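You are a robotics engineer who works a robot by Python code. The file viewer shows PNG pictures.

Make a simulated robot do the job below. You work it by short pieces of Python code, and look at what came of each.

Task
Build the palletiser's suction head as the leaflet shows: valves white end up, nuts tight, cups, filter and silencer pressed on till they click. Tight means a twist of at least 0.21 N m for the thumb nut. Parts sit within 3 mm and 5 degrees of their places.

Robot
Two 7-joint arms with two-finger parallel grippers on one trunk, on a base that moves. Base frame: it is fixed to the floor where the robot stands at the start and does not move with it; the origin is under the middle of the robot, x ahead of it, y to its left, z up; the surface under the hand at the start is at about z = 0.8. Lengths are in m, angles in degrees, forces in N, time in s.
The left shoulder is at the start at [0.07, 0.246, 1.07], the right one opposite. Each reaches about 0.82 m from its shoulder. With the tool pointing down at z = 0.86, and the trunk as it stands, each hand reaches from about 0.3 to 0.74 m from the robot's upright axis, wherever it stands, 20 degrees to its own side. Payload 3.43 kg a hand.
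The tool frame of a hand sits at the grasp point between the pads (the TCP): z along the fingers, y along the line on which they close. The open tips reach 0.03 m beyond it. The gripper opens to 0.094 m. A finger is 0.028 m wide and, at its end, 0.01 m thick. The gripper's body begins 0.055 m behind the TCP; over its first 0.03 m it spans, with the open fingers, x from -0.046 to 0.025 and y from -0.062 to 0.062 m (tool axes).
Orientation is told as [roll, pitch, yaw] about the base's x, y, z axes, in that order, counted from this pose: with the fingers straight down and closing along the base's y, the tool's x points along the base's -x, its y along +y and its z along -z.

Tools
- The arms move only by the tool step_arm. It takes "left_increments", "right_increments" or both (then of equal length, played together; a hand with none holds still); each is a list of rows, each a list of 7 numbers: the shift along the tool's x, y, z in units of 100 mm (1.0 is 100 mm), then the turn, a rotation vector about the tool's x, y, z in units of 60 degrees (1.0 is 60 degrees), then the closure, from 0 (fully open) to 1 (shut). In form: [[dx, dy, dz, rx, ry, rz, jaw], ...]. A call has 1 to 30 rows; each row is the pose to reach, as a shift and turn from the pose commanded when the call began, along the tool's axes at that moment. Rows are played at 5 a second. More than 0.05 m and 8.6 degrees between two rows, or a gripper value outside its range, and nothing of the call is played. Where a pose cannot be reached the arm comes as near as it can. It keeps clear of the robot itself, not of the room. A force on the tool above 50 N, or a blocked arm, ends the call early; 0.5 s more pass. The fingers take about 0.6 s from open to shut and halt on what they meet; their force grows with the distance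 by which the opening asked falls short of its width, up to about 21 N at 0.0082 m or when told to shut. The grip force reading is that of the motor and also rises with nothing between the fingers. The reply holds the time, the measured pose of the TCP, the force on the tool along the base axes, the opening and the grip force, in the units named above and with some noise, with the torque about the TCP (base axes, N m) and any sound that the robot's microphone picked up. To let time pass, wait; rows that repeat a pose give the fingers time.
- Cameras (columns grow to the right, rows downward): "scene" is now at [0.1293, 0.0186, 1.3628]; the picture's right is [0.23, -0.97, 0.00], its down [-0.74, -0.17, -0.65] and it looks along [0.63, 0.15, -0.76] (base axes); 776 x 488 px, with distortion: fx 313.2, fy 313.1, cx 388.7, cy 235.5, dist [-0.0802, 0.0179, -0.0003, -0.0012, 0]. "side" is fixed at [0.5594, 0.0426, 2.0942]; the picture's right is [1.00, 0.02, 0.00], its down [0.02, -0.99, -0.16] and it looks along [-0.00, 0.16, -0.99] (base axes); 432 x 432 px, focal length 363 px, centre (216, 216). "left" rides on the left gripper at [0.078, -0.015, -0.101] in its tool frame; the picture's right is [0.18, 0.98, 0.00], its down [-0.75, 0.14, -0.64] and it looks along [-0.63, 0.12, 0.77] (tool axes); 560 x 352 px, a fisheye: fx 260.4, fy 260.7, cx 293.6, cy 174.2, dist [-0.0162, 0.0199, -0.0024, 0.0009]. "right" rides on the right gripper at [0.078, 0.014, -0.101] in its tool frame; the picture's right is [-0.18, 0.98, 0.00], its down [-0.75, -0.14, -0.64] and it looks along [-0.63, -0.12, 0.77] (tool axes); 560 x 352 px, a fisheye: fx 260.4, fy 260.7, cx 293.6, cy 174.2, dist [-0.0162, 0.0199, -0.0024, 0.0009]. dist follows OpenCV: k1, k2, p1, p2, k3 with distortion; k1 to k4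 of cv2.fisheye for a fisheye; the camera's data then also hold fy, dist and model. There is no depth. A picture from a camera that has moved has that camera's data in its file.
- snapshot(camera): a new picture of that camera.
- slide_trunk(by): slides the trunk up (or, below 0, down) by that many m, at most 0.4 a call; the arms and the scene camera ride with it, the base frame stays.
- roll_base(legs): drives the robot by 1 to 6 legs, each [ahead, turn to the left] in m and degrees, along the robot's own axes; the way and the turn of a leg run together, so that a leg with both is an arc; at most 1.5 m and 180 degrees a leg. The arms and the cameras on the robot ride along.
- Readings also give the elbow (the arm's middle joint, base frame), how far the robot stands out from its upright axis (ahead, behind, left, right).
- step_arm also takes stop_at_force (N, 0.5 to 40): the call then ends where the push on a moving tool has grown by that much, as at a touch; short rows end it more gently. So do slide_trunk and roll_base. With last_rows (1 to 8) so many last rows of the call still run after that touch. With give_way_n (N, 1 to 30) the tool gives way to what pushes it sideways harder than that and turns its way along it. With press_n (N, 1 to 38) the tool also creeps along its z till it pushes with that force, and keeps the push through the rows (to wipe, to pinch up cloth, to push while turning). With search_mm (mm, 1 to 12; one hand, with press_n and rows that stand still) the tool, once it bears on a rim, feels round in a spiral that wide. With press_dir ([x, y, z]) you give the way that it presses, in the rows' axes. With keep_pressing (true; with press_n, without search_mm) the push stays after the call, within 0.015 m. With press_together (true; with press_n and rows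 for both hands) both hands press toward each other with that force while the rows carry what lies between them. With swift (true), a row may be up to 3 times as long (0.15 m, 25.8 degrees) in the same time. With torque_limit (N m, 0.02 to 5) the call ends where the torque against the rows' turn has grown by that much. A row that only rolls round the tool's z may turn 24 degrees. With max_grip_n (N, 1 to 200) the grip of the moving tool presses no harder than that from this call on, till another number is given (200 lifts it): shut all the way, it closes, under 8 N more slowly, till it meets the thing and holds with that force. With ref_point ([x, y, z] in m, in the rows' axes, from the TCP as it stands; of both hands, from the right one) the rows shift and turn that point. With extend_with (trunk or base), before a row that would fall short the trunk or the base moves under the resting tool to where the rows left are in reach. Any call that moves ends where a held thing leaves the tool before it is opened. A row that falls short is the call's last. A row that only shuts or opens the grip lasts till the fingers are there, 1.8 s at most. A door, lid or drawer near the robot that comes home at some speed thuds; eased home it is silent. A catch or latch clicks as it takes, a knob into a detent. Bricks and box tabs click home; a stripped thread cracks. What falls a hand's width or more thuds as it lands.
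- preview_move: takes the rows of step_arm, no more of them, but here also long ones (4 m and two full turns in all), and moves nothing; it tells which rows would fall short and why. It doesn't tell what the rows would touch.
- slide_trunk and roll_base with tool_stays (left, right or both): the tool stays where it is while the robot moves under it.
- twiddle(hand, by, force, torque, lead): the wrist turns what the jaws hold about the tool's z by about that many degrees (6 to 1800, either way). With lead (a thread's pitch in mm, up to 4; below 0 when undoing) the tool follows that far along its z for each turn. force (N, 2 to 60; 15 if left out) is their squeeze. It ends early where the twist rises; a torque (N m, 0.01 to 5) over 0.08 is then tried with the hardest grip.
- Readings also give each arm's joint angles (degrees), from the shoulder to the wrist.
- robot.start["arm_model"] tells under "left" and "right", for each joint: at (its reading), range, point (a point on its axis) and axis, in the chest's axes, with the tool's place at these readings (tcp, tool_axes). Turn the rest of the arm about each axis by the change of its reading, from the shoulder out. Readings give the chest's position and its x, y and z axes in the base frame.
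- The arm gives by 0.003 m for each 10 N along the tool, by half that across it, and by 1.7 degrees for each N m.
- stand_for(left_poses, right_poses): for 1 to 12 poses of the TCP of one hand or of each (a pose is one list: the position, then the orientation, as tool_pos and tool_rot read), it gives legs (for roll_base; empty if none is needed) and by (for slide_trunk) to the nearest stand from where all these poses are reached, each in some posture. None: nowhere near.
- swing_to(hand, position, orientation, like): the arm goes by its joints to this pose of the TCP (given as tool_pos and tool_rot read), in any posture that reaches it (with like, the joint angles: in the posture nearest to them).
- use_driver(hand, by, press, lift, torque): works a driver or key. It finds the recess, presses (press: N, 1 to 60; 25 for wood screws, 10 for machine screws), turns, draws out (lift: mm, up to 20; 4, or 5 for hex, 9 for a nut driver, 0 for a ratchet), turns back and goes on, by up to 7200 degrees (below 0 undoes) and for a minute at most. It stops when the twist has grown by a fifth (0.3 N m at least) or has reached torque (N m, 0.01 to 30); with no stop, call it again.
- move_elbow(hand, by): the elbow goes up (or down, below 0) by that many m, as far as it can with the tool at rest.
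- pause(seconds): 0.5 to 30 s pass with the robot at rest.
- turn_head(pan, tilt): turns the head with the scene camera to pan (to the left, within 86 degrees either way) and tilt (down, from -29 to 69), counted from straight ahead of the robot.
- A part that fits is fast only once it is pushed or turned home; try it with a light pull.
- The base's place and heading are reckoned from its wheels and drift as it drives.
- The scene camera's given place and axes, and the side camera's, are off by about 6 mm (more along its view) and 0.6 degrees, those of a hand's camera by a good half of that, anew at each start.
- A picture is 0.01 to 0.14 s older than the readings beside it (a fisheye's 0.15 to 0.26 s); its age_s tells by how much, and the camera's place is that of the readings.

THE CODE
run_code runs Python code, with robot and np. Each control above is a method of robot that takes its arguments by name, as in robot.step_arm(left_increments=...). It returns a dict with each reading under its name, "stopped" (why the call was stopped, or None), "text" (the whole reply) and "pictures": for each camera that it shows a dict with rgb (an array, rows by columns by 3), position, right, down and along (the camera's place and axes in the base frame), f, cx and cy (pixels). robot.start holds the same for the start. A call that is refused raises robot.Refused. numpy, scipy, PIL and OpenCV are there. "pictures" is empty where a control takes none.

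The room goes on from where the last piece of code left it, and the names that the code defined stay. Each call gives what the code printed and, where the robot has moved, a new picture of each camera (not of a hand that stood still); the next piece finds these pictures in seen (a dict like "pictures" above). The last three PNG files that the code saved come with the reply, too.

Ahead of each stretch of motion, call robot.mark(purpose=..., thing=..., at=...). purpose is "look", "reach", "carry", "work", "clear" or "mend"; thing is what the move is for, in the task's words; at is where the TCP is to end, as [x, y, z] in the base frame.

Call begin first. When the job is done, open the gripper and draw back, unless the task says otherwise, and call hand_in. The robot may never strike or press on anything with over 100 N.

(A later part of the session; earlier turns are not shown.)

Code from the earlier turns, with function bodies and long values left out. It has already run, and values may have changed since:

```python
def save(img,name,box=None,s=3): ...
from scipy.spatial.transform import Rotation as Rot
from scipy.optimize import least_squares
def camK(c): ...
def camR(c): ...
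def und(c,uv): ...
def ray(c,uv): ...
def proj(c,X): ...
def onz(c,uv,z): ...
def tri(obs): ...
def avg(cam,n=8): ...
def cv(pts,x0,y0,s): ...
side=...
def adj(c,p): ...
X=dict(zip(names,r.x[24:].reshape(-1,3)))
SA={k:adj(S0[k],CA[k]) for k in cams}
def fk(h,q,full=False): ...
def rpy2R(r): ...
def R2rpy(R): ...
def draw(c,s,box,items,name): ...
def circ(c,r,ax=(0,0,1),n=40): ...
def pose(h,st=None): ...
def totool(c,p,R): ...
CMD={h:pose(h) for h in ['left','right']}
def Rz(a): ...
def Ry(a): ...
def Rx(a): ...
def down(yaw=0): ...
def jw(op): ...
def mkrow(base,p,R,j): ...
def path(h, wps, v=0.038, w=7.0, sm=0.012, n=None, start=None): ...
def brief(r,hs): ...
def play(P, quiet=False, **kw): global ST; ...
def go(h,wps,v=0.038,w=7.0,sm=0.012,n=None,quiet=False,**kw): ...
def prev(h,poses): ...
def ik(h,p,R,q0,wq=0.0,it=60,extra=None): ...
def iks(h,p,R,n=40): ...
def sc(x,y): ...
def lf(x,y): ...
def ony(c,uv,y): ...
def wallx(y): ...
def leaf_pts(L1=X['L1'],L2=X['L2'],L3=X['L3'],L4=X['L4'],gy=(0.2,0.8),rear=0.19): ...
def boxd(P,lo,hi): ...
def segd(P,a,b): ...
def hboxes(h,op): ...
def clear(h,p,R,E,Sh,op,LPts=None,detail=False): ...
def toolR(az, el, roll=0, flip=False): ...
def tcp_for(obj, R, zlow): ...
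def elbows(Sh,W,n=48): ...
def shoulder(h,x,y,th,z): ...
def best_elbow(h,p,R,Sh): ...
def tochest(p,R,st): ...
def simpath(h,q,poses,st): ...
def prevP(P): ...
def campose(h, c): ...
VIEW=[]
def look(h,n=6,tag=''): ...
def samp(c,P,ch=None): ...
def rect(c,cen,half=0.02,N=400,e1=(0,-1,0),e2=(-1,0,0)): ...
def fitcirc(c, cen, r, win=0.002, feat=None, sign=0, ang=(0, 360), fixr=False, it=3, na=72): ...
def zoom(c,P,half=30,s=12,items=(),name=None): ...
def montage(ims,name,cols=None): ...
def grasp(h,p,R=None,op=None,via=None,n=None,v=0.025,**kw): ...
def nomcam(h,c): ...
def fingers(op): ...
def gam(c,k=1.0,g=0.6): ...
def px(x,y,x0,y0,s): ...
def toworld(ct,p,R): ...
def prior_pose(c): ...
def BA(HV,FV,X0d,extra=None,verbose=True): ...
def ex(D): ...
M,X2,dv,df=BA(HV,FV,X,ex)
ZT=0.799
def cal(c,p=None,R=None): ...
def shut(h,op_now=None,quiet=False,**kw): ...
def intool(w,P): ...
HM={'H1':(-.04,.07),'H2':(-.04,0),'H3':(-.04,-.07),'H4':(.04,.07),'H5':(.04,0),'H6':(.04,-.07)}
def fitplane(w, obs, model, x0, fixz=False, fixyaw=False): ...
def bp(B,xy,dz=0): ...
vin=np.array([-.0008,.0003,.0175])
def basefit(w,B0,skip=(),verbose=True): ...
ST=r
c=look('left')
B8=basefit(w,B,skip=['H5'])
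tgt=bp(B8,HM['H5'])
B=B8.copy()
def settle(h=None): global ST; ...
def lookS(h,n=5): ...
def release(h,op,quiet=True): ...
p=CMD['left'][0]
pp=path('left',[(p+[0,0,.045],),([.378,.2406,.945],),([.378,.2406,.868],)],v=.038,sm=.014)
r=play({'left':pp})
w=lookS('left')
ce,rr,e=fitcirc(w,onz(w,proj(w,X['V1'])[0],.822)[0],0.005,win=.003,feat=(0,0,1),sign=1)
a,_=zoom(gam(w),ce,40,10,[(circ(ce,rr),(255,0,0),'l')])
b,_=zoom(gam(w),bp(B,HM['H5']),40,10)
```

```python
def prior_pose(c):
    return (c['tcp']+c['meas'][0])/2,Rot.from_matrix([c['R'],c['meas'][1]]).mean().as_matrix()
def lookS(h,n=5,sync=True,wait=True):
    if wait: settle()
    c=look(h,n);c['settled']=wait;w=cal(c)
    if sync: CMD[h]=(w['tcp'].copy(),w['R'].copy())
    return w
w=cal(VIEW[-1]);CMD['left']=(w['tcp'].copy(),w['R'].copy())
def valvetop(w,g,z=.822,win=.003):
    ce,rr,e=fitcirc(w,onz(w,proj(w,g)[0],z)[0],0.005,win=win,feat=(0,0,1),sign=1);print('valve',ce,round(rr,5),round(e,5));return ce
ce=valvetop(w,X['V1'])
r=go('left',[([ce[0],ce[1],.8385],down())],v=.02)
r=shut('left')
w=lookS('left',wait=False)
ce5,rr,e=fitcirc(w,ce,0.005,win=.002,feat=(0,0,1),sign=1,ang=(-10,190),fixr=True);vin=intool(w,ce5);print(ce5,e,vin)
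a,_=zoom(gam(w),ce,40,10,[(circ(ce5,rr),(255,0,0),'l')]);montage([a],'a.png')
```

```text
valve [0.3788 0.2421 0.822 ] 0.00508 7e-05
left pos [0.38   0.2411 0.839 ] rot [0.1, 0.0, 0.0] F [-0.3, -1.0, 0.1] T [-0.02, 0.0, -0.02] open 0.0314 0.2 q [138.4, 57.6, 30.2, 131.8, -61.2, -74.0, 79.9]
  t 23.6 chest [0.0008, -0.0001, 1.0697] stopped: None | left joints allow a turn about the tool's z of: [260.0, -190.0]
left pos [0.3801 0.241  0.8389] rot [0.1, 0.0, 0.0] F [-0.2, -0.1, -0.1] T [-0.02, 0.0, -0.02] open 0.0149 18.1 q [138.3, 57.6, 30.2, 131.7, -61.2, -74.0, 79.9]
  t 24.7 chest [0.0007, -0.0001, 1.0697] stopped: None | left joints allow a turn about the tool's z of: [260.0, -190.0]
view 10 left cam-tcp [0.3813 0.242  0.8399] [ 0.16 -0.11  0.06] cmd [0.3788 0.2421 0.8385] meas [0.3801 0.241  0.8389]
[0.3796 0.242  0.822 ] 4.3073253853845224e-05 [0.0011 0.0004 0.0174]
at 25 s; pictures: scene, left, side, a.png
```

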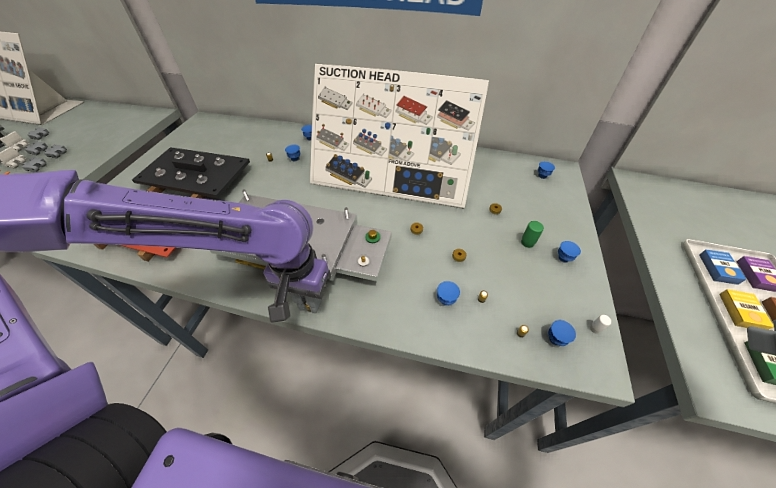

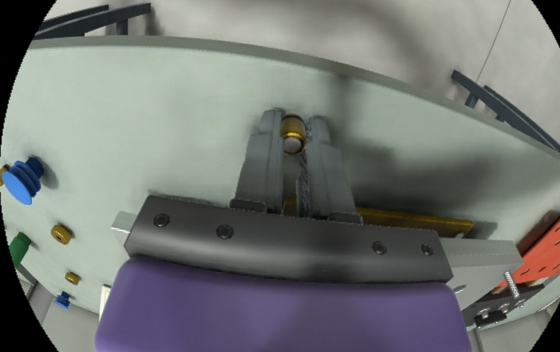

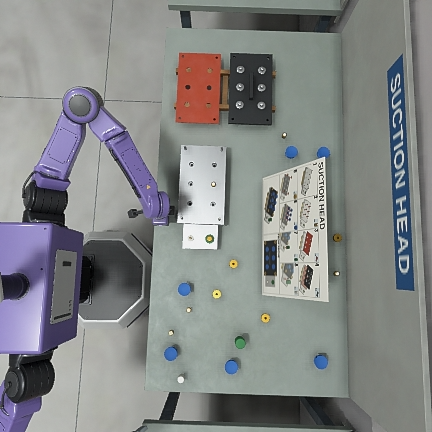

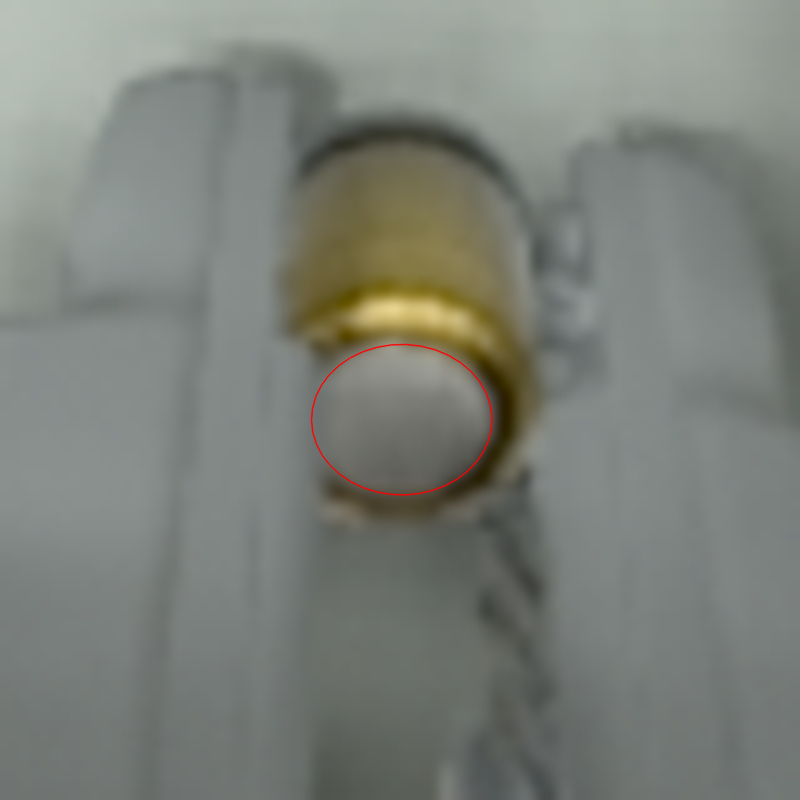

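```python
tgt=bp(B,HM['H1']);off=down()@vin
ph=np.r_[tgt[:2]-off[:2],tgt[2]+vin[2]+.022+.006]
robot.mark(purpose='carry',thing='valve',at=[float(ph[0]),float(ph[1]),.896])
p=CMD['left'][0]
r=go('left',[([p[0],p[1]+.005,.925],down()),([.41,.32,.935],),([ph[0],ph[1],.93],),(ph,)],v=.036,sm=.012)
w=lookS('left')
B1=basefit(w,B,skip=['H1','H5'])
tgt=bp(B1,HM['H1'])
ce,rr,e=fitcirc(w,w['tcp']+w['R']@vin,0.005,win=.0015,feat=(0,0,1),sign=1,ang=(0,200),fixr=True);print('valve',ce,e,intool(w,ce),'hole',tgt)
print(fitcirc(w,tgt,.0087,win=.001,ang=(130,230),fixr=True,feat=(1,1,1),sign=-1))
a,_=zoom(gam(w),tgt,30,12,[(circ(tgt,.0087),(255,0,0),'l'),(circ(ce,.005),(0,255,0),'l'),(circ(ce-[0,0,.022],.008),(0,255,0),'l')])
b,_=zoom(gam(w),bp(B1,HM['H5']),30,12,[(circ(bp(B1,HM['H5']),.0087),(255,0,0),'l')]);montage([a,b],'a.png')
```

```text
left pos [0.4733 0.417  0.9072] rot [-0.2, 0.1, 0.0] F [0.0, 0.1, 0.1] T [0.0, -0.01, 0.02] open 0.0149 18.5 q [145.4, 70.2, 29.9, 102.3, -45.7, -96.7, 51.1]
  t 27.2 chest [-0.0005, -0.0001, 1.0684] stopped: None | left joints allow a turn about the tool's z of: [230.0, -200.0]
view 11 left cam-tcp [0.4734 0.4172 0.9096] [-0.15  0.14  0.18] cmd [0.474 0.417 0.91 ] meas [0.4733 0.417  0.907 ]
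  H2 [0.472  0.3479 0.8646] 0.00872 6e-05
  H3 [0.4709 0.2783 0.8646] 0.00865 6e-05
  H6 [0.5504 0.2767 0.8646] 0.00846 0.00013
base [ 0.5124  0.3469  0.8639 -1.0437] [-0.02  0.09 -0.09 -0.1   0.13 -0.01]
valve [0.4722 0.4174 0.8909] 4.0136016466500984e-05 [0.0011 0.0004 0.0174] hole [0.4737 0.4176 0.8639]
(array([0.4736, 0.4177, 0.8639]), 0.0087, 3.9718610016166285e-05)
at 28 s; pictures: scene, left, side, a.png
```

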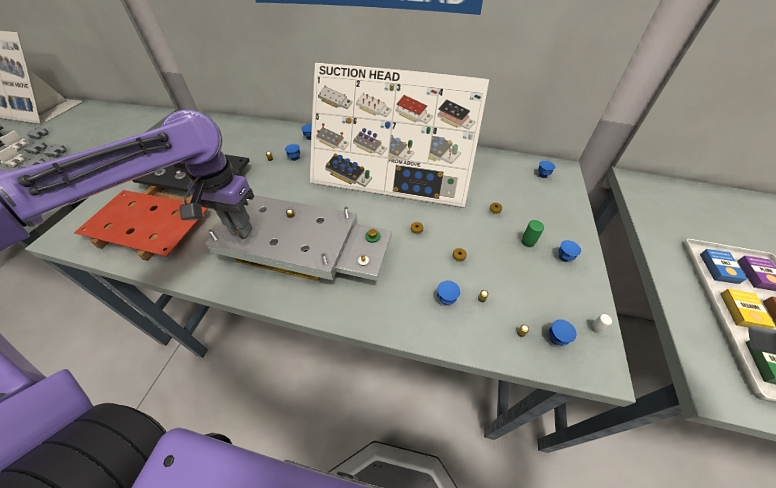

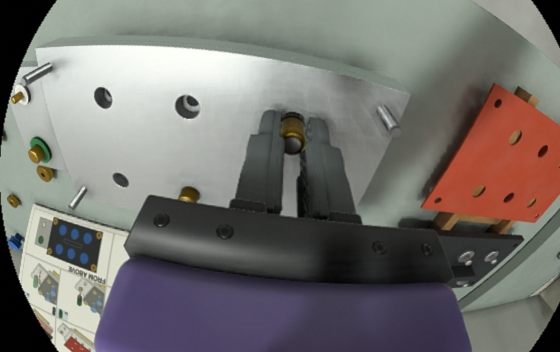

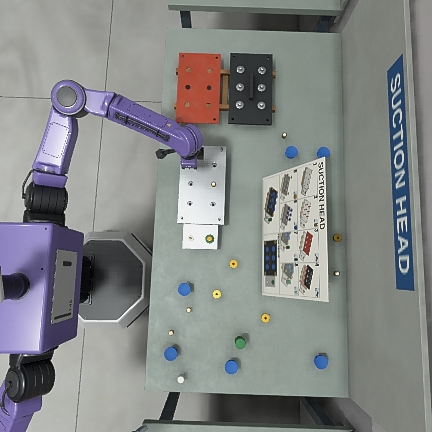

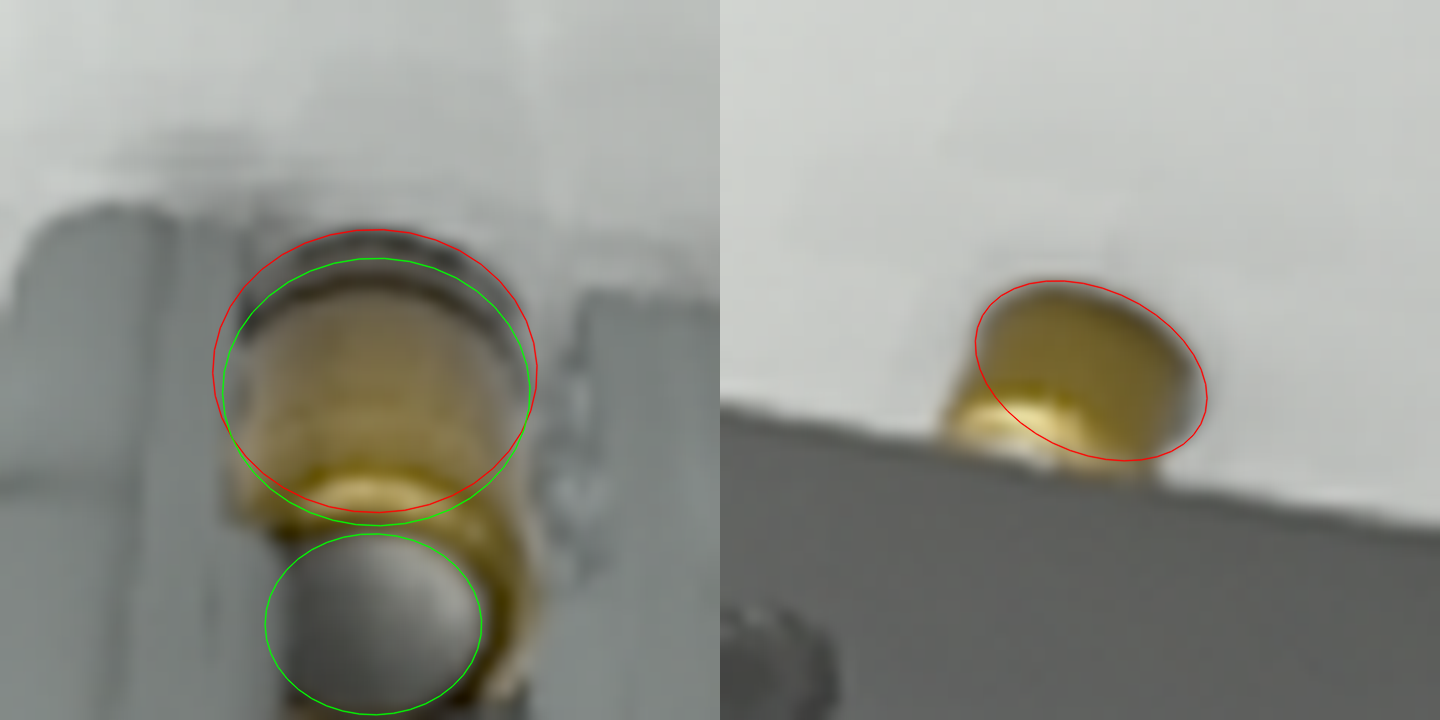

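```python
def insert(h,w,part,tgt,ztcp,f=8,v=.004,lat=.25):
    d=tgt-part;p=CMD[h][0];dz=ztcp-p[2];print('shift',d[:2],dz)
    return go(h,[(p+[d[0],d[1],dz*lat],),(p+[d[0],d[1],dz],)],v=v,sm=0,stop_at_force=f)
r=insert('left',w,ce,tgt,tgt[2]+.031,lat=.15)
```

```text
shift [0.0015 0.0002] -0.01340380072315217
left pos [0.4758 0.416  0.8959] rot [-0.2, 0.1, 0.0] F [-0.5, -0.5, -0.6] T [0.0, -0.02, -0.04] open 0.0149 18.2 q [143.4, 69.6, 29.7, 101.9, -47.1, -94.1, 49.9]
  t 29.2 chest [-0.0005, -0.0, 1.0684] stopped: None | left joints allow a turn about the tool's z of: [230.0, -200.0]
at 29 s; pictures: scene, left, side
```

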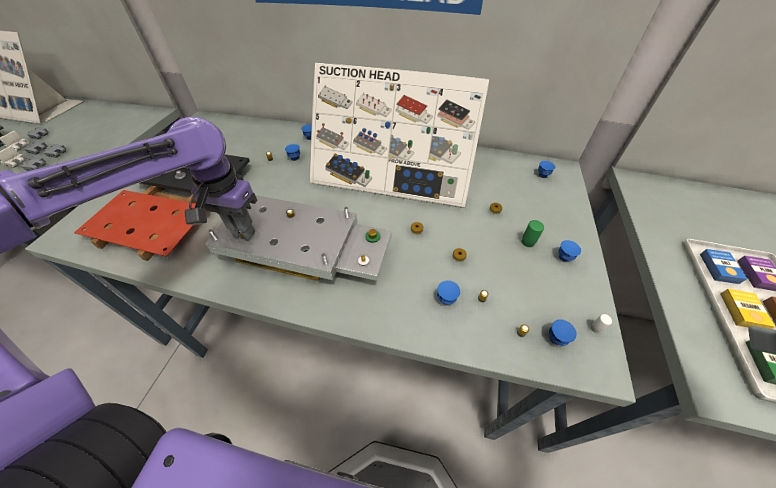

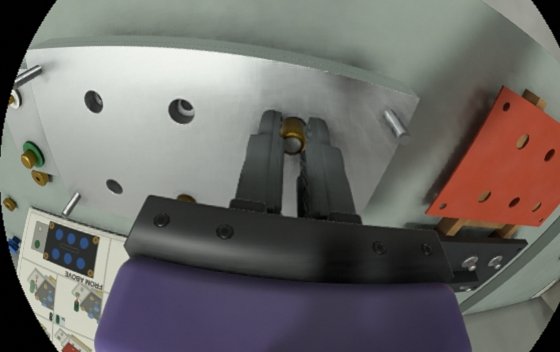

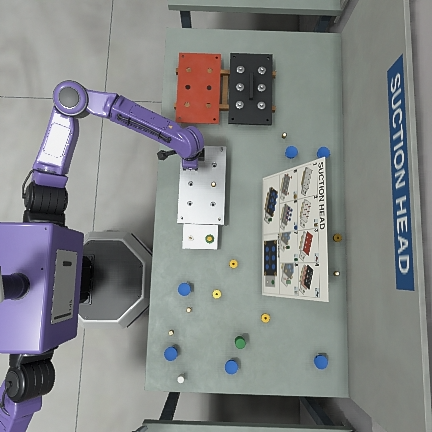

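```python
robot.mark(purpose='clear',thing='valve',at=[.43,.43,.99])
release('left',.032)
p=CMD['left'][0]
r=go('left',[(p+[0,0,.05],down()),([.43,.43,.99],)],v=.036,sm=.012)
w=lookS('left');save(gam(w,1,.85)['rgb'],'a.png',None,3)
save(gam(VIEW[1],1,.6)['rgb'],'b.png',(0,130,320,352),5)
for P_ in [[1.0,-0.1],[1.03,-0.1],[1.06,-0.1],[1.09,-.1],[1.03,-.2],[1.03,-.3]]:
    r=robot.stand_for(right_poses=[[P_[0],P_[1],.86,0,0,0]]);x,y,th=ST['robot x, y, heading']
    for a,t in r.get('legs') or []:
        th+=t;x+=a*np.cos(np.radians(th));y+=a*np.sin(np.radians(th))
    print(P_,r.get('by'),round(x,3),round(y,3),th)
```

```text
left pos [0.4302 0.428  0.9901] rot [-0.2, -0.2, -0.6] F [0.5, 0.1, -0.4] T [-0.01, 0.01, 0.0] open 0.0318 0.2 q [156.1, 81.8, 37.6, 107.7, -34.9, -124.6, 66.1]
  t 31.3 chest [0.0008, -0.0002, 1.0702] stopped: None | left joints allow a turn about the tool's z of: [240.0, -110.0]
view 12 left cam-tcp [0.4313 0.429  0.9922] [-0.17  0.01 -0.33] cmd [0.43 0.43 0.99] meas [0.4303 0.4278 0.9899]
[1.0, -0.1] 0.0 0.3 0.08 30.1
[1.03, -0.1] 0.0 0.3 0.08 30.1
[1.06, -0.1] 0.0 0.3 0.08 30.1
[1.09, -0.1] None -0.0 0.005 0.1
[1.03, -0.2] 0.0 0.3 0.005 30.1
[1.03, -0.3] 0.0 0.3 0.005 30.1
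at 32 s; pictures: scene, left, side, a.png, b.png
```

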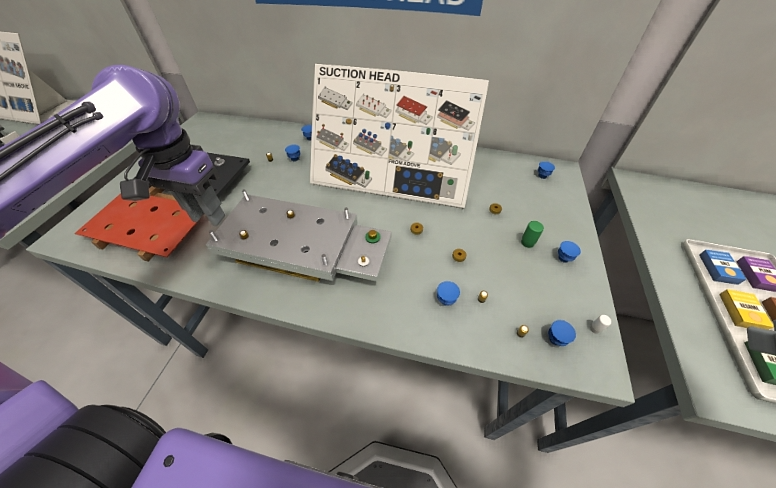

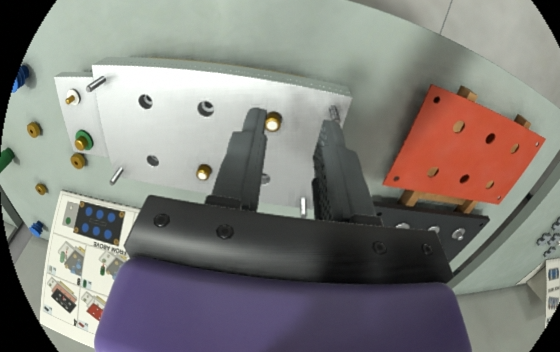

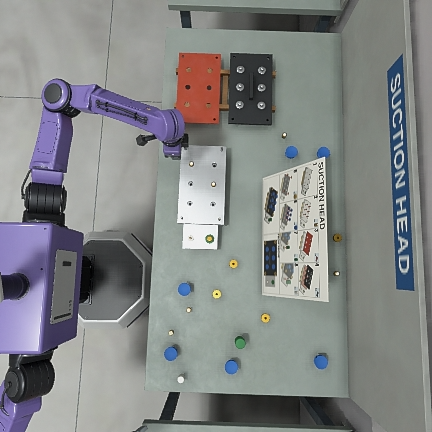

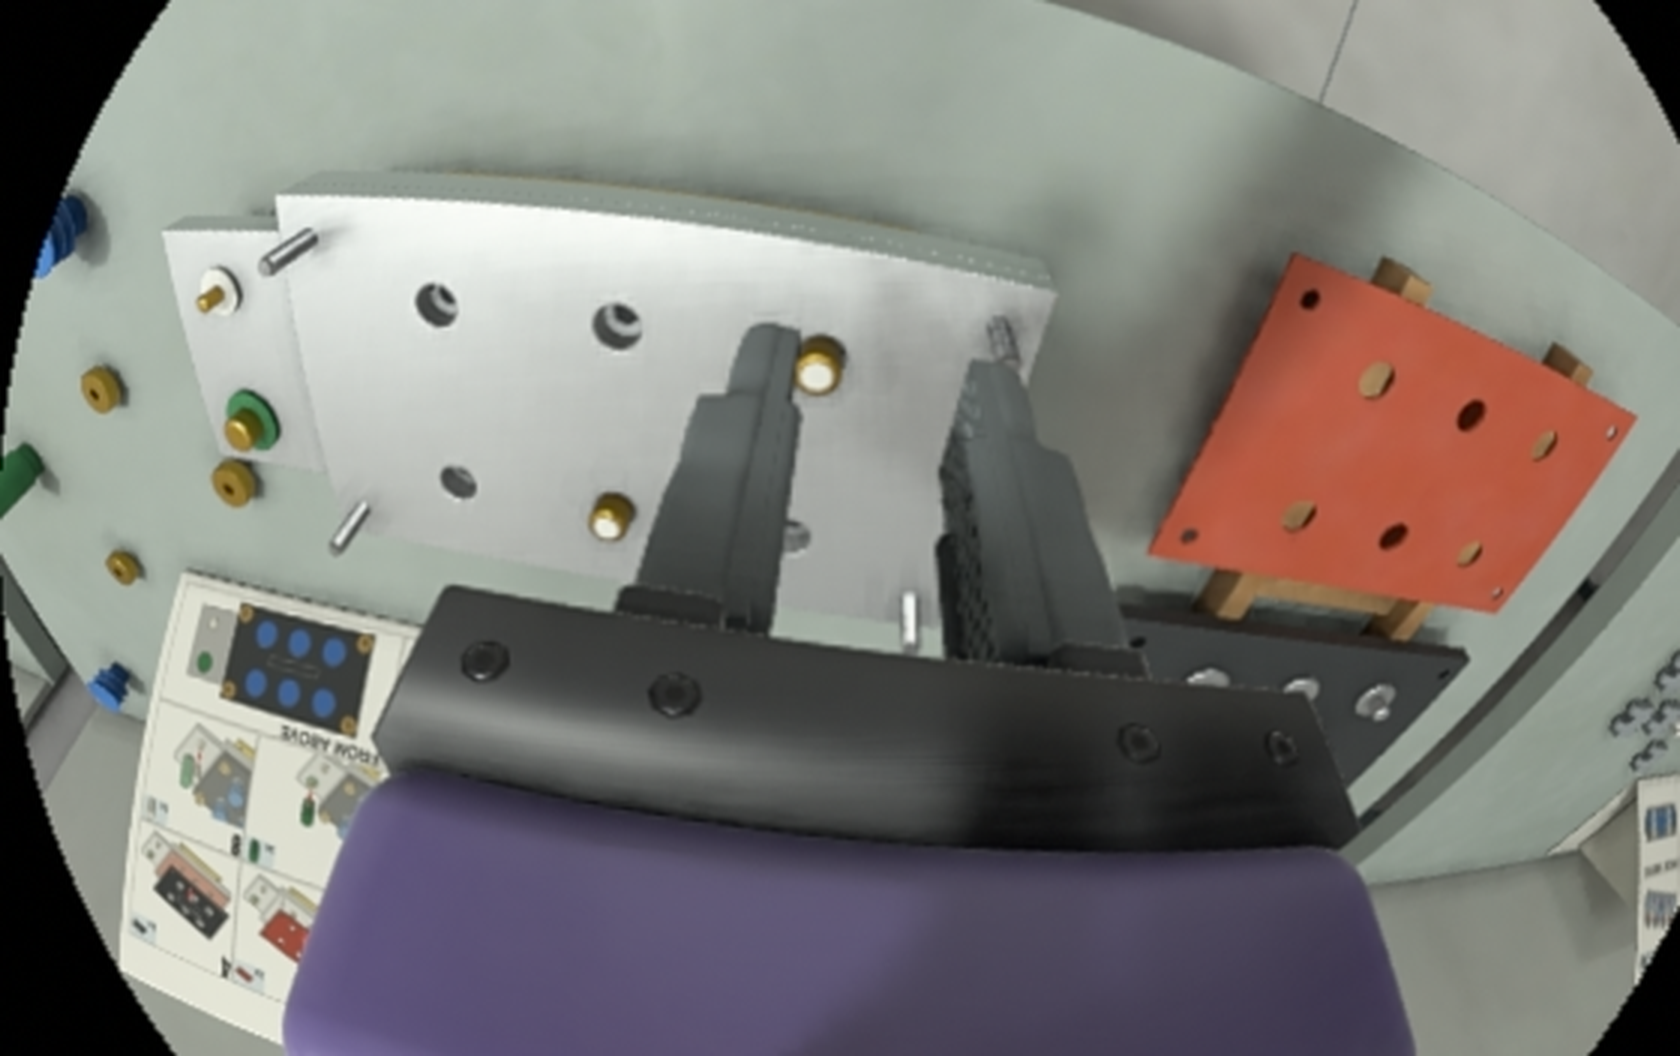

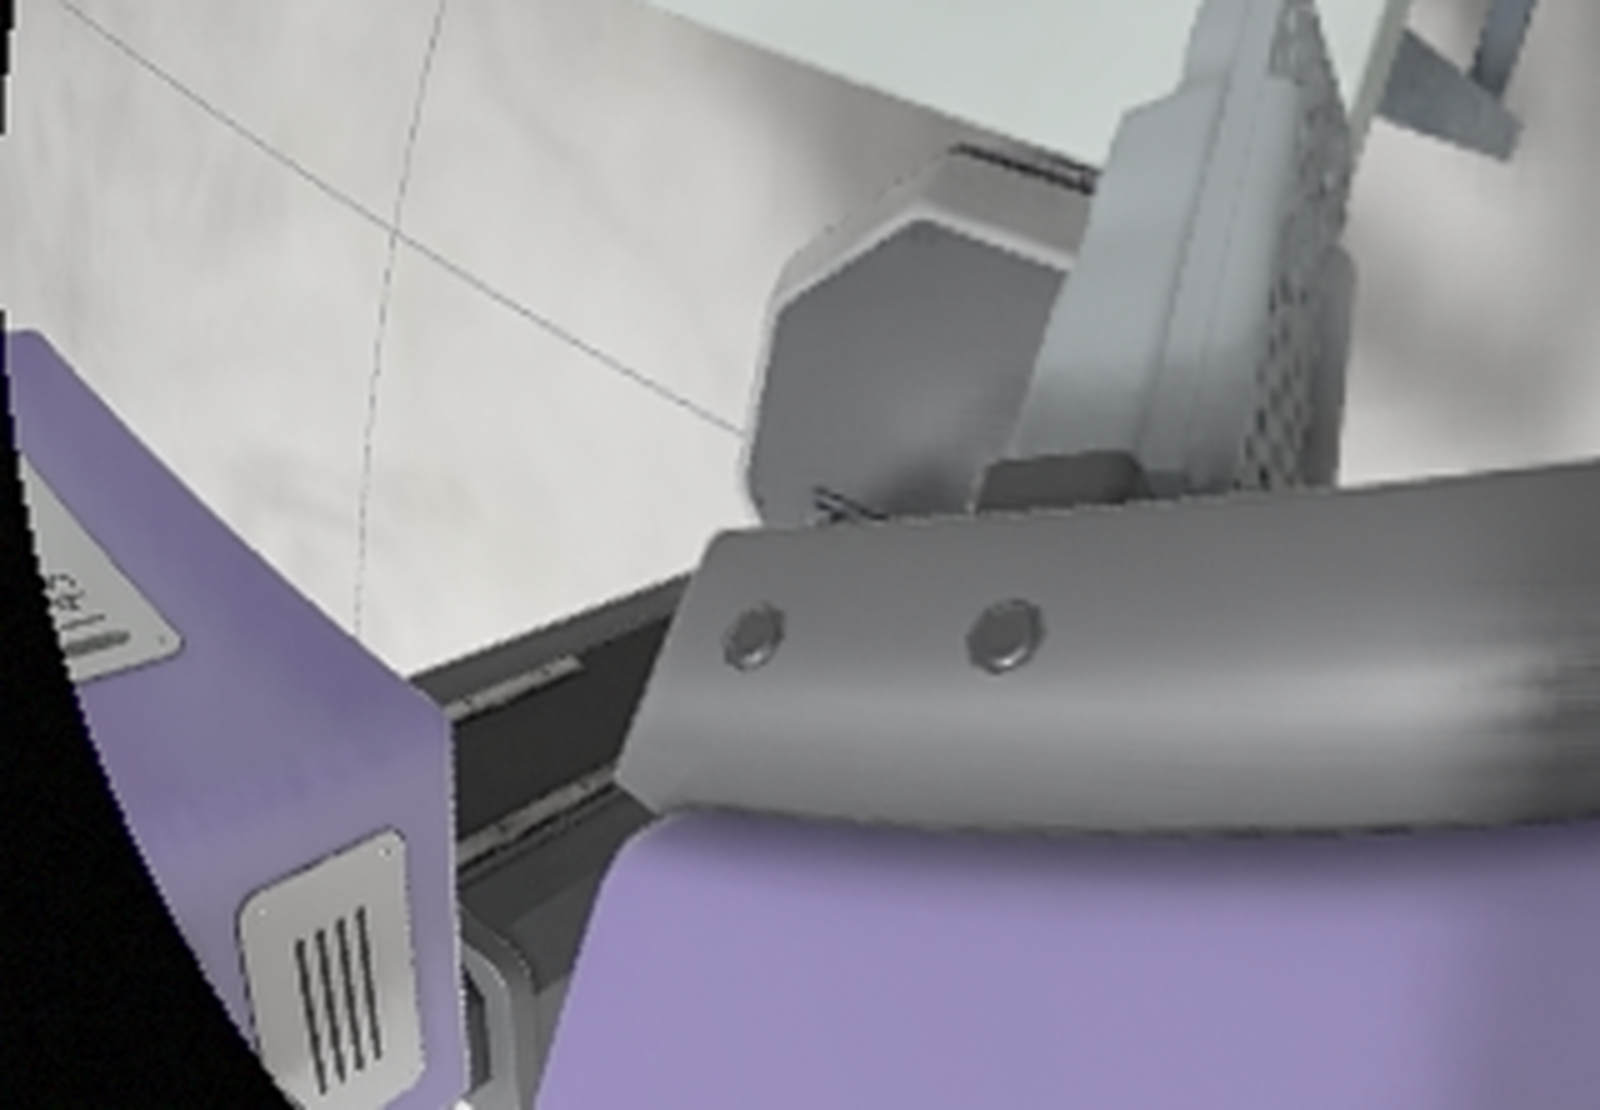

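```python
w1=cal(VIEW[1])
def onx(c,uv,x):
    d=ray(c,uv);o=np.asarray(c['position']);return o+d*((x-o[0])/d[:,0:1])
for x in [0.128,0.11]: print(onx(w1,[(90,272.4),(7,196)],x))
print(tri([(w1,(90,272.4)),(SA['side'],(77,338))]),tri([(w1,(7,196)),(SA['side'],(83,234))]))
print('column',ony(w1,[(82,266),(138,245)],0.09),ony(w1,[(104,328),(125,290)],-0.09))
def drive_sim(legs,st,n=8):
    x,y,th=st;out=[]
    for a,t in legs:
        for i in range(n*10):
            th+=t/n/20;x+=a/n/10*np.cos(np.radians(th));y+=a/n/10*np.sin(np.radians(th));th+=t/n/20
            if i%10==9: out.append((x,y,th))
    return out
legs=[[0.21,0],[0.095,30]]
sts=drive_sim(legs,ST['robot x, y, heading'],4)
for s in sts:
    o=[]
    for h in ['left','right']:
        p,R=CMD[h];pw=Rz(s[2])@p+[s[0],s[1],0];Rw=Rz(s[2])@R;E=Rz(s[2])@np.array(ST[h+'_elbow'])+[s[0],s[1],0]
        c=clear(h,pw,Rw,E,shoulder(h,*s,1.07),.035);k=min(c,key=c.get);o.append((np.round(pw,3),k,round(c[k],3)))
    print(np.round(s,3),o)
```

```text
[[ 0.128  -0.1646  0.9055]
 [ 0.128   0.163   0.9059]]
[[ 0.11   -0.1439  0.8872]
 [ 0.11    0.2088  0.8877]]
(array([ 0.1307, -0.1682,  0.9088]), array([-0. ,  0.3,  0.6, -0.2])) (array([0.1282, 0.1599, 0.9075]), array([-0.2,  0.5,  0.7, -0.1]))
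column [[-0.0621  0.09    0.7123]
 [-0.0638  0.09    0.4518]] [[-0.1046 -0.09    0.8025]
 [-0.0285 -0.09    0.7257]]
[0.052 0.005 0.1  ] [(array([0.482, 0.434, 0.991]), 'el_tab', np.float64(0.189)), (array([ 0.413, -0.415,  1.02 ]), 'el_tab', np.float64(0.074))]
[0.105 0.005 0.1  ] [(array([0.535, 0.434, 0.991]), 'el_tab', np.float64(0.189)), (array([ 0.465, -0.414,  1.02 ]), 'el_tab', np.float64(0.074))]
[0.157 0.005 0.1  ] [(array([0.587, 0.434, 0.991]), 'el_tab', np.float64(0.189)), (array([ 0.518, -0.414,  1.02 ]), 'el_tab', np.float64(0.074))]
[0.21  0.005 0.1  ] [(array([0.64 , 0.434, 0.991]), 'tip_leaf', np.float64(0.148)), (array([ 0.57 , -0.414,  1.02 ]), 'el_tab', np.float64(0.074))]
[0.233 0.007 7.6  ] [(array([0.604, 0.488, 0.991]), 'el_tab', np.float64(0.189)), (array([ 0.646, -0.362,  1.02 ]), 'el_tab', np.float64(0.074))]
[ 0.257  0.011 15.1  ] [(array([0.561, 0.537, 0.991]), 'el_tab', np.float64(0.189)), (array([ 0.714, -0.3  ,  1.02 ]), 'el_tab', np.float64(0.074))]
[ 0.279  0.019 22.6  ] [(array([0.512, 0.58 , 0.991]), 'el_tab', np.float64(0.189)), (array([ 0.773, -0.23 ,  1.02 ]), 'el_tab', np.float64(0.074))]
[ 0.3   0.03 30.1 ] [(array([0.458, 0.616, 0.991]), 'el_tab', np.float64(0.189)), (array([ 0.822, -0.153,  1.02 ]), 'el_tab', np.float64(0.074))]
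at 32 s; pictures: none, as the robot has not moved
```

```python
robot.mark(purpose='reach',thing='valve behind the leaflet',at=[.822,-.153,1.02])
r=robot.roll_base(legs=legs);ST=r;brief(r,['left','right']);print(r['robot x, y, heading'],r['chest axes'])
r=robot.turn_head(pan=-22,tilt=52);ST=r
wr=lookS('right',wait=False);wl=lookS('left',wait=False)
save(gam(wr,1,.85)['rgb'],'a.png',None,3)
```

```text
left pos [0.4676 0.6054 0.989 ] rot [-0.1, -0.1, 28.5] F [-1.0, -0.4, -0.3] T [0.0, -0.01, 0.0] open 0.0318 0.0 q [156.1, 81.7, 37.5, 107.7, -35.0, -124.5, 66.1]
right pos [ 0.8208 -0.1694  1.0186] rot [0.0, 40.1, -126.1] F [0.5, 0.1, 0.5] T [-0.02, 0.01, -0.01] open 0.0351 0.0 q [120.0, 122.6, 88.4, 133.6, 74.7, 94.6, -39.6]
  t 35.7 chest [0.3012, 0.0216, 1.0696] stopped: None | 
[0.3043, 0.0199, 29.0] [[0.8742, 0.4856, -0.0001], [-0.4856, 0.8742, 0.0], [0.0001, 0.0001, 1.0]]
view 13 right cam-tcp [ 0.8201 -0.1702  1.0186] [  -0.06   39.97 -126.07] cmd [ 0.36 -0.42  1.02] meas [ 0.8208 -0.1693  1.0187]
view 14 left cam-tcp [0.4691 0.6052 0.9908] [-0.03 -0.05 28.73] cmd [0.4308 0.4284 0.9911] meas [0.4674 0.6054 0.989 ]
at 37 s; pictures: scene, right, left, side, a.png
```

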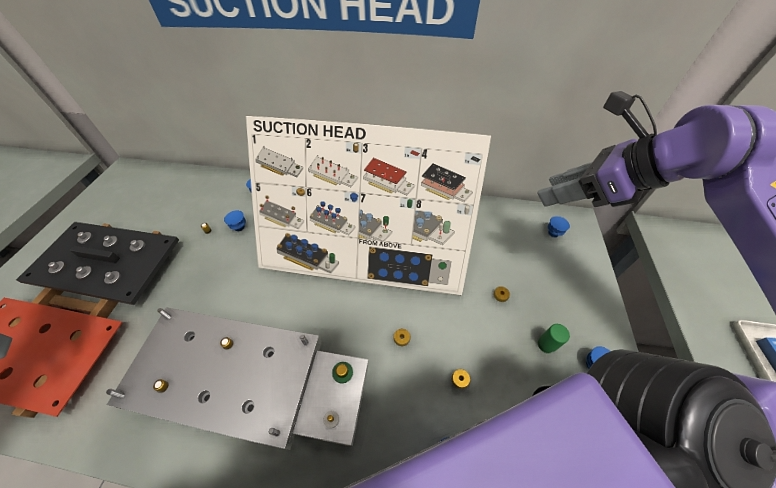

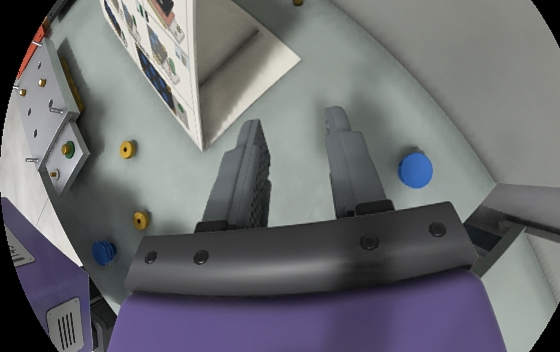

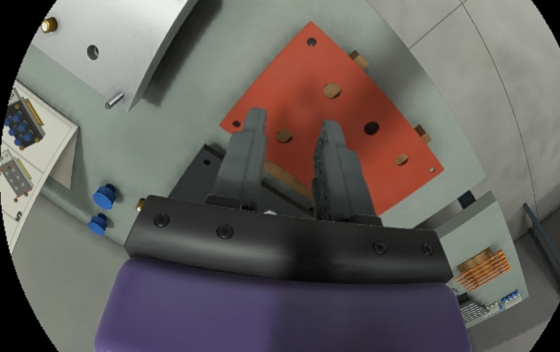

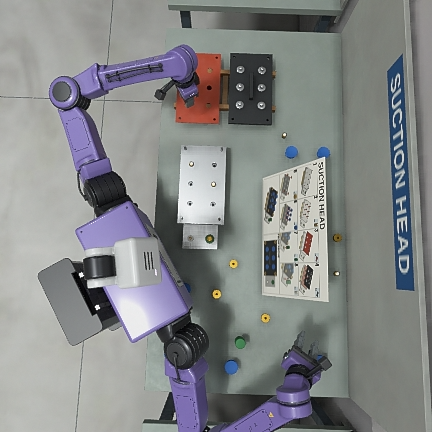

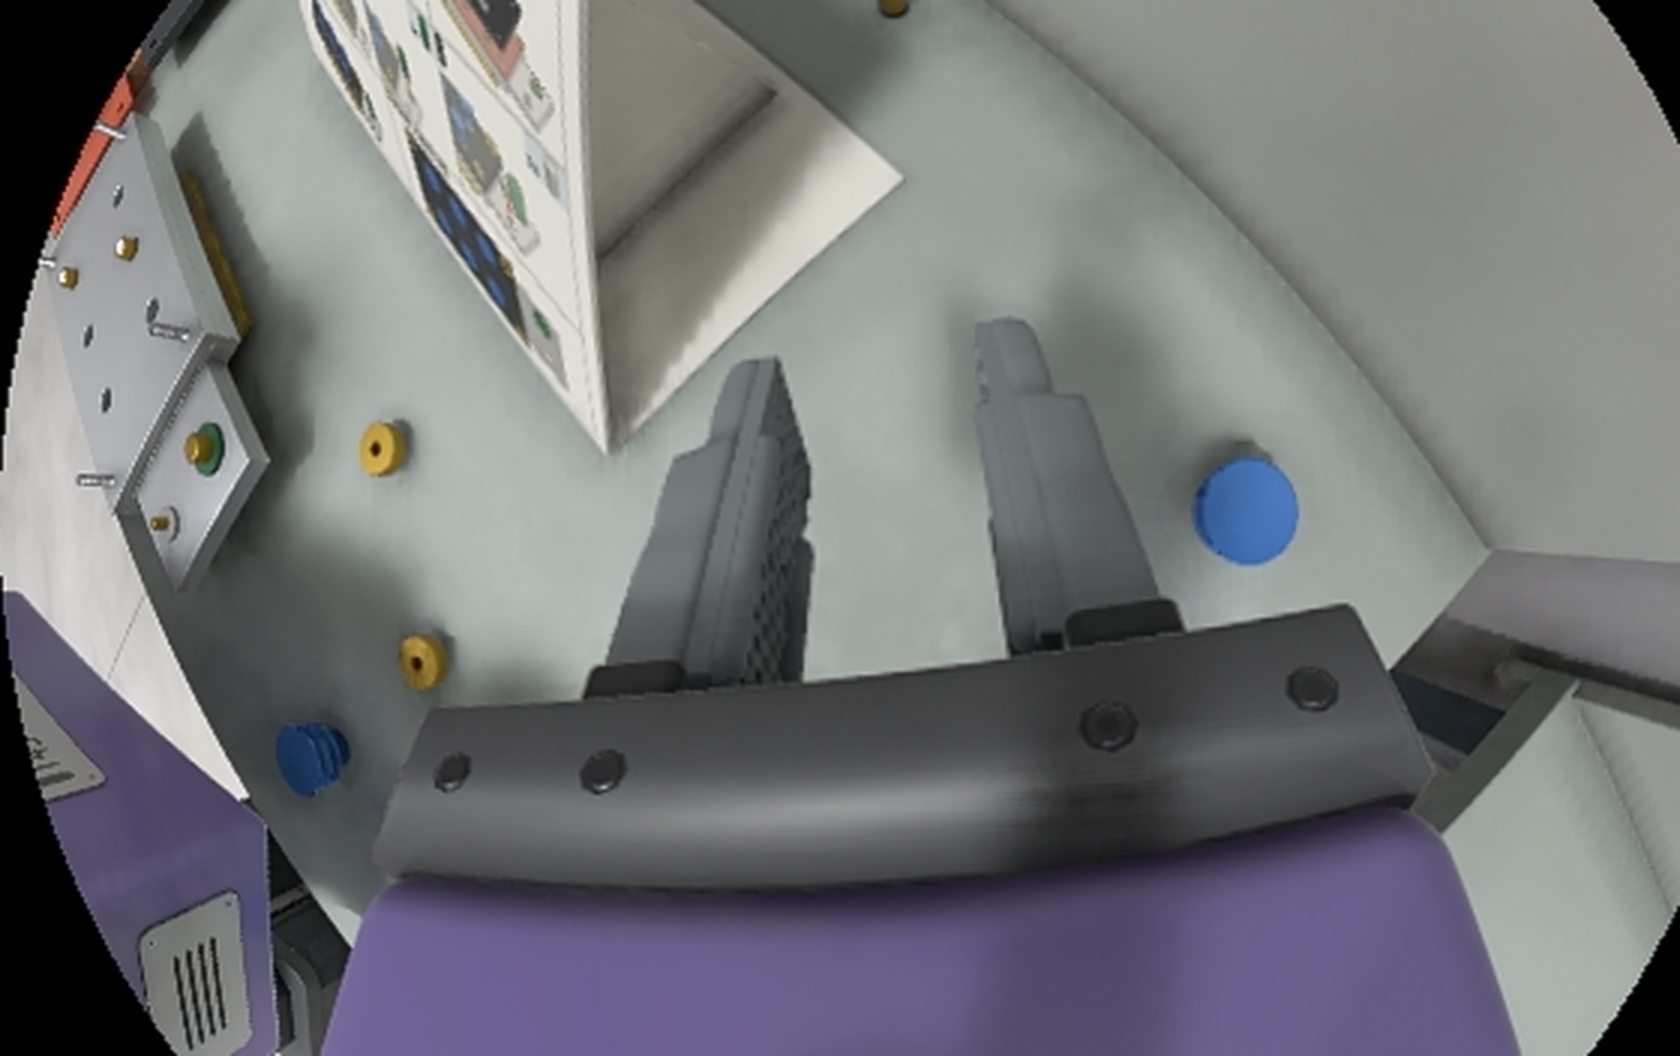

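```python
def register(obs,Xm,sigz=0.002):
    # obs: list of (cam,{name:uv}); rigid shift+yaw of the map into the present odometry frame
    c0=np.array([.6,.2,0])
    def T(x,P): return (np.asarray(P)-c0)@Rz(x[3]).T+c0+x[:3]
    def f(x): return np.concatenate([(proj(c,T(x,[Xm[n] for n in o]))-np.array(list(o.values()))).ravel() for c,o in obs]+[[x[2]/sigz]])
    o=least_squares(f,np.zeros(4),loss='soft_l1');print('reg',o.x,'res',np.round(o.fun,1));return o.x,(lambda P,x=o.x:T(x,P))
for n in HM: X[n]=bp(np.array([.5121,.3468,.8642,-1.02]),HM[n])
for n in ['N1','N2','N3']: X[n][2]=.8128
o13=cv(dict(N1=(376,449),N2=(416,663),C4=(1249,513),H6=(152,310),H3=(105,400),H2=(88,335),L2=(610,454),T2=(1491,548),E1=(179,590),E2=(251,458),B3=(115,510)),0,0,3)
o14=dict(H4=(92.7,52),G3=(311.5,21),G1=(443,169),PH3=(207,162),B2=(129,111),C5=(103,197))
o14={k:np.array(v)-0.3 for k,v in o14.items()}
x,T=register([(wr,o13)],X);x,T=register([(wl,o14)],X);x,T=register([(wr,o13),(wl,o14)],X)
print('foot',onz(wr,px(904,178,0,0,3),ZT+.003),'gusset',onz(wr,[px(776,93,0,0,3),px(603,258,0,0,3)],ZT+.004))
print('wall',onz(wr,[px(985,0,0,0,3),px(1200,190,0,0,3),px(1491,548,0,0,3)],ZT))
print('V4 foot',onz(wr,px(894,5,0,0,3),ZT),T(X['V4']),T(X['L2']),T(X['L4']))
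sd=adj(avg('side'),df[0]);print('side V4,N4',onz(sd,side['V4'],.822),onz(sd,side['N4'],.8128))
```

```text
reg [ 0.003  -0.0067 -0.0003 -1.1238] res [ 1.1 -0.3  2.3 -0.3 -0.7 -0.3 -0.3 -0.5  0.2 -0.6 -0.3 -0.4 -1.   0.3  0.6  0.3 -0.   0.5 -0.1  0.1 -0.6  2.2 -0.1]
reg [ 0.0017 -0.0071 -0.0017 -1.1451] res [ 0.  -0.3  0.1  1.1  0.6 -0.2 -0.1 -1.  -0.3  0.1 -0.6  2.1 -0.9]
reg [ 0.0023 -0.0068 -0.0011 -1.0519] res [ 1.2  0.   2.5 -0.1 -1.1 -0.4 -0.1 -0.1  0.4 -0.2 -0.1  0.  -0.9  0.5  0.2  0.1  0.3  0.7  0.2  0.4 -0.3  2.5 -0.2  0.2  0.2  1.2  1.  -0.1  0.1
 -0.6 -0.3  0.6 -0.4  2.6 -0.5]
foot [[ 0.9159 -0.0469  0.802 ]] gusset [[0.9071 0.0355 0.803 ]
 [0.7874 0.0369 0.803 ]]
wall [[ 1.0217  0.0014  0.799 ]
 [ 1.016  -0.147   0.799 ]
 [ 1.011  -0.3791  0.799 ]]
V4 foot [[0.987  0.0333 0.799 ]] [0.9797 0.0278 0.8231] [ 0.7243 -0.0415  0.8057] [ 0.8774 -0.0454  1.064 ]
side V4,N4 [[0.9848 0.0461 0.822 ]] [[0.994  0.1709 0.8128]]
at 37 s; pictures: none, as the robot has not moved
```

```python
X['V4']=onz(sd,side['V4'],.822)[0];X['N4']=onz(sd,side['N4'],.8128)[0];X['C6']=onz(sd,side['C6'],.833)[0]
XM={k:v.copy() for k,v in X.items()}   # map in the start frame
x[2]=0;REG=x.copy()
def applyT(x,P):
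    c0=np.array([.6,.2,0]);return (np.asarray(P)-c0)@Rz(x[3]).T+c0+x[:3]
X={k:applyT(REG,v) for k,v in XM.items()}
BM=np.array([.5121,.3468,.8642,-1.02]);B=np.r_[applyT(REG,BM[:3]),BM[3]+REG[3]]
def wallx(y): return 1.0217+0.036*y
LP=leaf_pts(X['L1'],X['L2'],X['L3'],X['L4'],gy=(0.19,0.81),rear=0.192)
def simclear(h,pp,op,q=None,step=2):
    st=(ST['chest position'][0],ST['chest position'][1],ST['robot x, y, heading'][2],ST['chest position'][2])
    o=simpath(h,q if q is not None else ST[h+'_joint angles'],pp,st)
    for i in list(range(0,len(pp)-1,step))+[len(pp)-1]:
        q,e=o[i];E=Rz(st[2])@fk(h,q,True)[2][3]+[st[0],st[1],st[3]];c=clear(h,pp[i][0],pp[i][1],E,shoulder(h,*st),op)
        ks=sorted(c,key=c.get)[:3];print(i,np.round(pp[i][0],3),np.round(q),round(e,4),np.round(E,3),[(k,round(float(c[k]),3)) for k in ks])
    return o[-1][0]
def nowclear(h,op=None):
    p,R=pose(h);st=(ST['chest position'][0],ST['chest position'][1],ST['robot x, y, heading'][2],ST['chest position'][2])
    c=clear(h,p,R,np.array(ST[h+'_elbow']),shoulder(h,*st),op or ST[h+'_opening']);ks=sorted(c,key=c.get)[:5];print('elbow',ST[h+'_elbow'],[(k,round(float(c[k]),3)) for k in ks])
Rv=toolR(55,38)
pv=tcp_for(X['V4'],Rv,ZT+.009);print(pv,X['V4'],X['N4'])
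ppre=pv-0.05*Rv[:,2]+[-.005,-.015,.04]
pp=path('right',[(ppre,Rv,jw(.032))],v=.03)
simclear('right',pp,.035);prevP({'right':pp})
```

```text
[0.9749 0.0189 0.8359] [0.9842 0.0323 0.822 ] [0.9957 0.1569 0.8128]
0 [ 0.826 -0.163  1.014] [120. 122.  86. 133.  75.  92. -38.] 0.0 [ 0.514 -0.442  1.004] [('el_tab', 0.075), ('tip_leaf', 0.08), ('fing_leaf', 0.099)]
2 [ 0.859 -0.127  0.985] [121. 116.  76. 131.  74.  79. -31.] 0.0 [ 0.541 -0.439  1.01 ] [('tip_leaf', 0.05), ('fing_leaf', 0.055), ('el_tab', 0.081)]
4 [ 0.892 -0.09   0.955] [122. 109.  66. 127.  73.  64. -24.] 0.0 [ 0.575 -0.432  1.023] [('rail_leaf', 0.037), ('fing_leaf', 0.042), ('cam_leaf', 0.048)]
6 [ 0.926 -0.052  0.925] [122.  99.  56. 121.  75.  48. -16.] 0.0 [ 0.615 -0.418  1.045] [('body_leaf', 0.027), ('rail_leaf', 0.029), ('cam_leaf', 0.038)]
8 [ 0.947 -0.028  0.907] [121.  92.  52. 116.  78.  37. -11.] 0.0 [ 0.642 -0.403  1.062] [('body_leaf', 0.03), ('tip_wall', 0.033), ('fing_wall', 0.04)]
every row is in reach
at 37 s; pictures: scene, side
```

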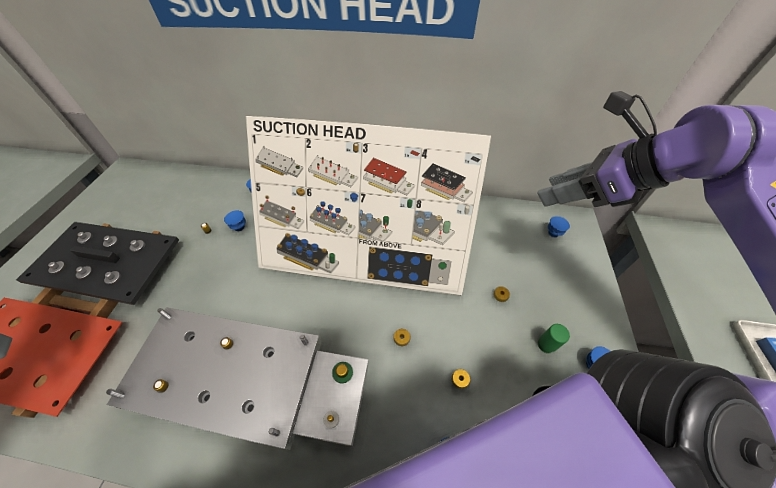

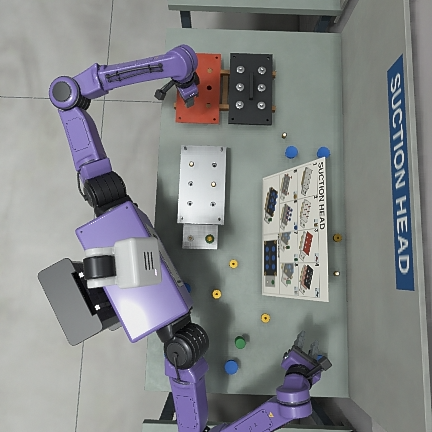

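```python
def boxlines(lo,hi):
    x,y,z=zip(lo,hi);L=[]
    for k in (0,1): L.append(np.array([[x[0],y[0],z[k]],[x[1],y[0],z[k]],[x[1],y[1],z[k]],[x[0],y[1],z[k]],[x[0],y[0],z[k]]]))
    for i in (0,1):
        for j in (0,1): L.append(np.array([[x[i],y[j],z[0]],[x[i],y[j],z[1]]]))
    return L
def handitems(h,cam,op=None):
    p,R=CMD[h];it=[]
    for n,(lo,hi) in hboxes(h,op or ST[h+'_opening']).items():
        it+=[(l@R.T+p,(255,255,0),'l') for l in boxlines(lo,hi)]
    W=p-.19*R[:,2];E=np.array(ST[h+'_elbow']);v=W-cam['position']
    it.append((circ(W,.055,v),(0,255,0),'l'));it.append((circ(p-.15*R[:,2],.045,v),(0,255,0),'l'))
    s=np.cross(E-W,v);s/=np.linalg.norm(s)
    for k in (-1,0,1): it.append((np.linspace(W,E,10)+k*.043*s,(0,255,255),'l'))
    return it
def scenecal(c,o):
    f=lambda p:np.r_[((proj(adj(c,p),[X[n] for n in o])-np.array(list(o.values())))/.5).ravel(),p[:3]/.006,p[3:]/np.radians(.6)]
    r=least_squares(f,np.zeros(6),loss='soft_l1');print(r.x,np.round(r.fun[:-6]/2,1));return adj(c,r.x)
sc=avg('scene')
sca=scenecal(sc,{k:np.array(v)-.3 for k,v in dict(L3=(246.5,115.5),L4=(490.5,135.5),L2=(463,294.5),N1=(402,336),N2=(461.5,378),N3=(501.5,292.5),H4=(189.5,336),H6=(268.5,352.5),H2=(204.5,397),H3=(248.5,406.5),C4=(559,222),C5=(234,218)).items()})
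draw(sca,5,(480,70,776,300),handitems('right',sca),'a.png')
sda=adj(avg('side'),df[0]);sda['position']=applyT(REG,sda['position'])
for k in ['right','down','along']: sda[k]=Rz(REG[3])@sda[k]
SDA={k:v for k,v in sda.items() if k!='rgb'}
draw(sda,10,(220,320,360,432),handitems('right',sda),'b.png')
```

```text
[ 0.0047  0.0074 -0.0044  0.0009  0.0042 -0.0026] [-0.3  1.2  0.5 -1.7 -1.3 -0.1  0.   0.5 -0.1 -0.6  0.6  0.4 -0.   0.3  0.2 -0.5  0.  -0.4 -0.  -0.   0.   1.6 -0.4  0.1]
at 37 s; pictures: a.png, b.png
```

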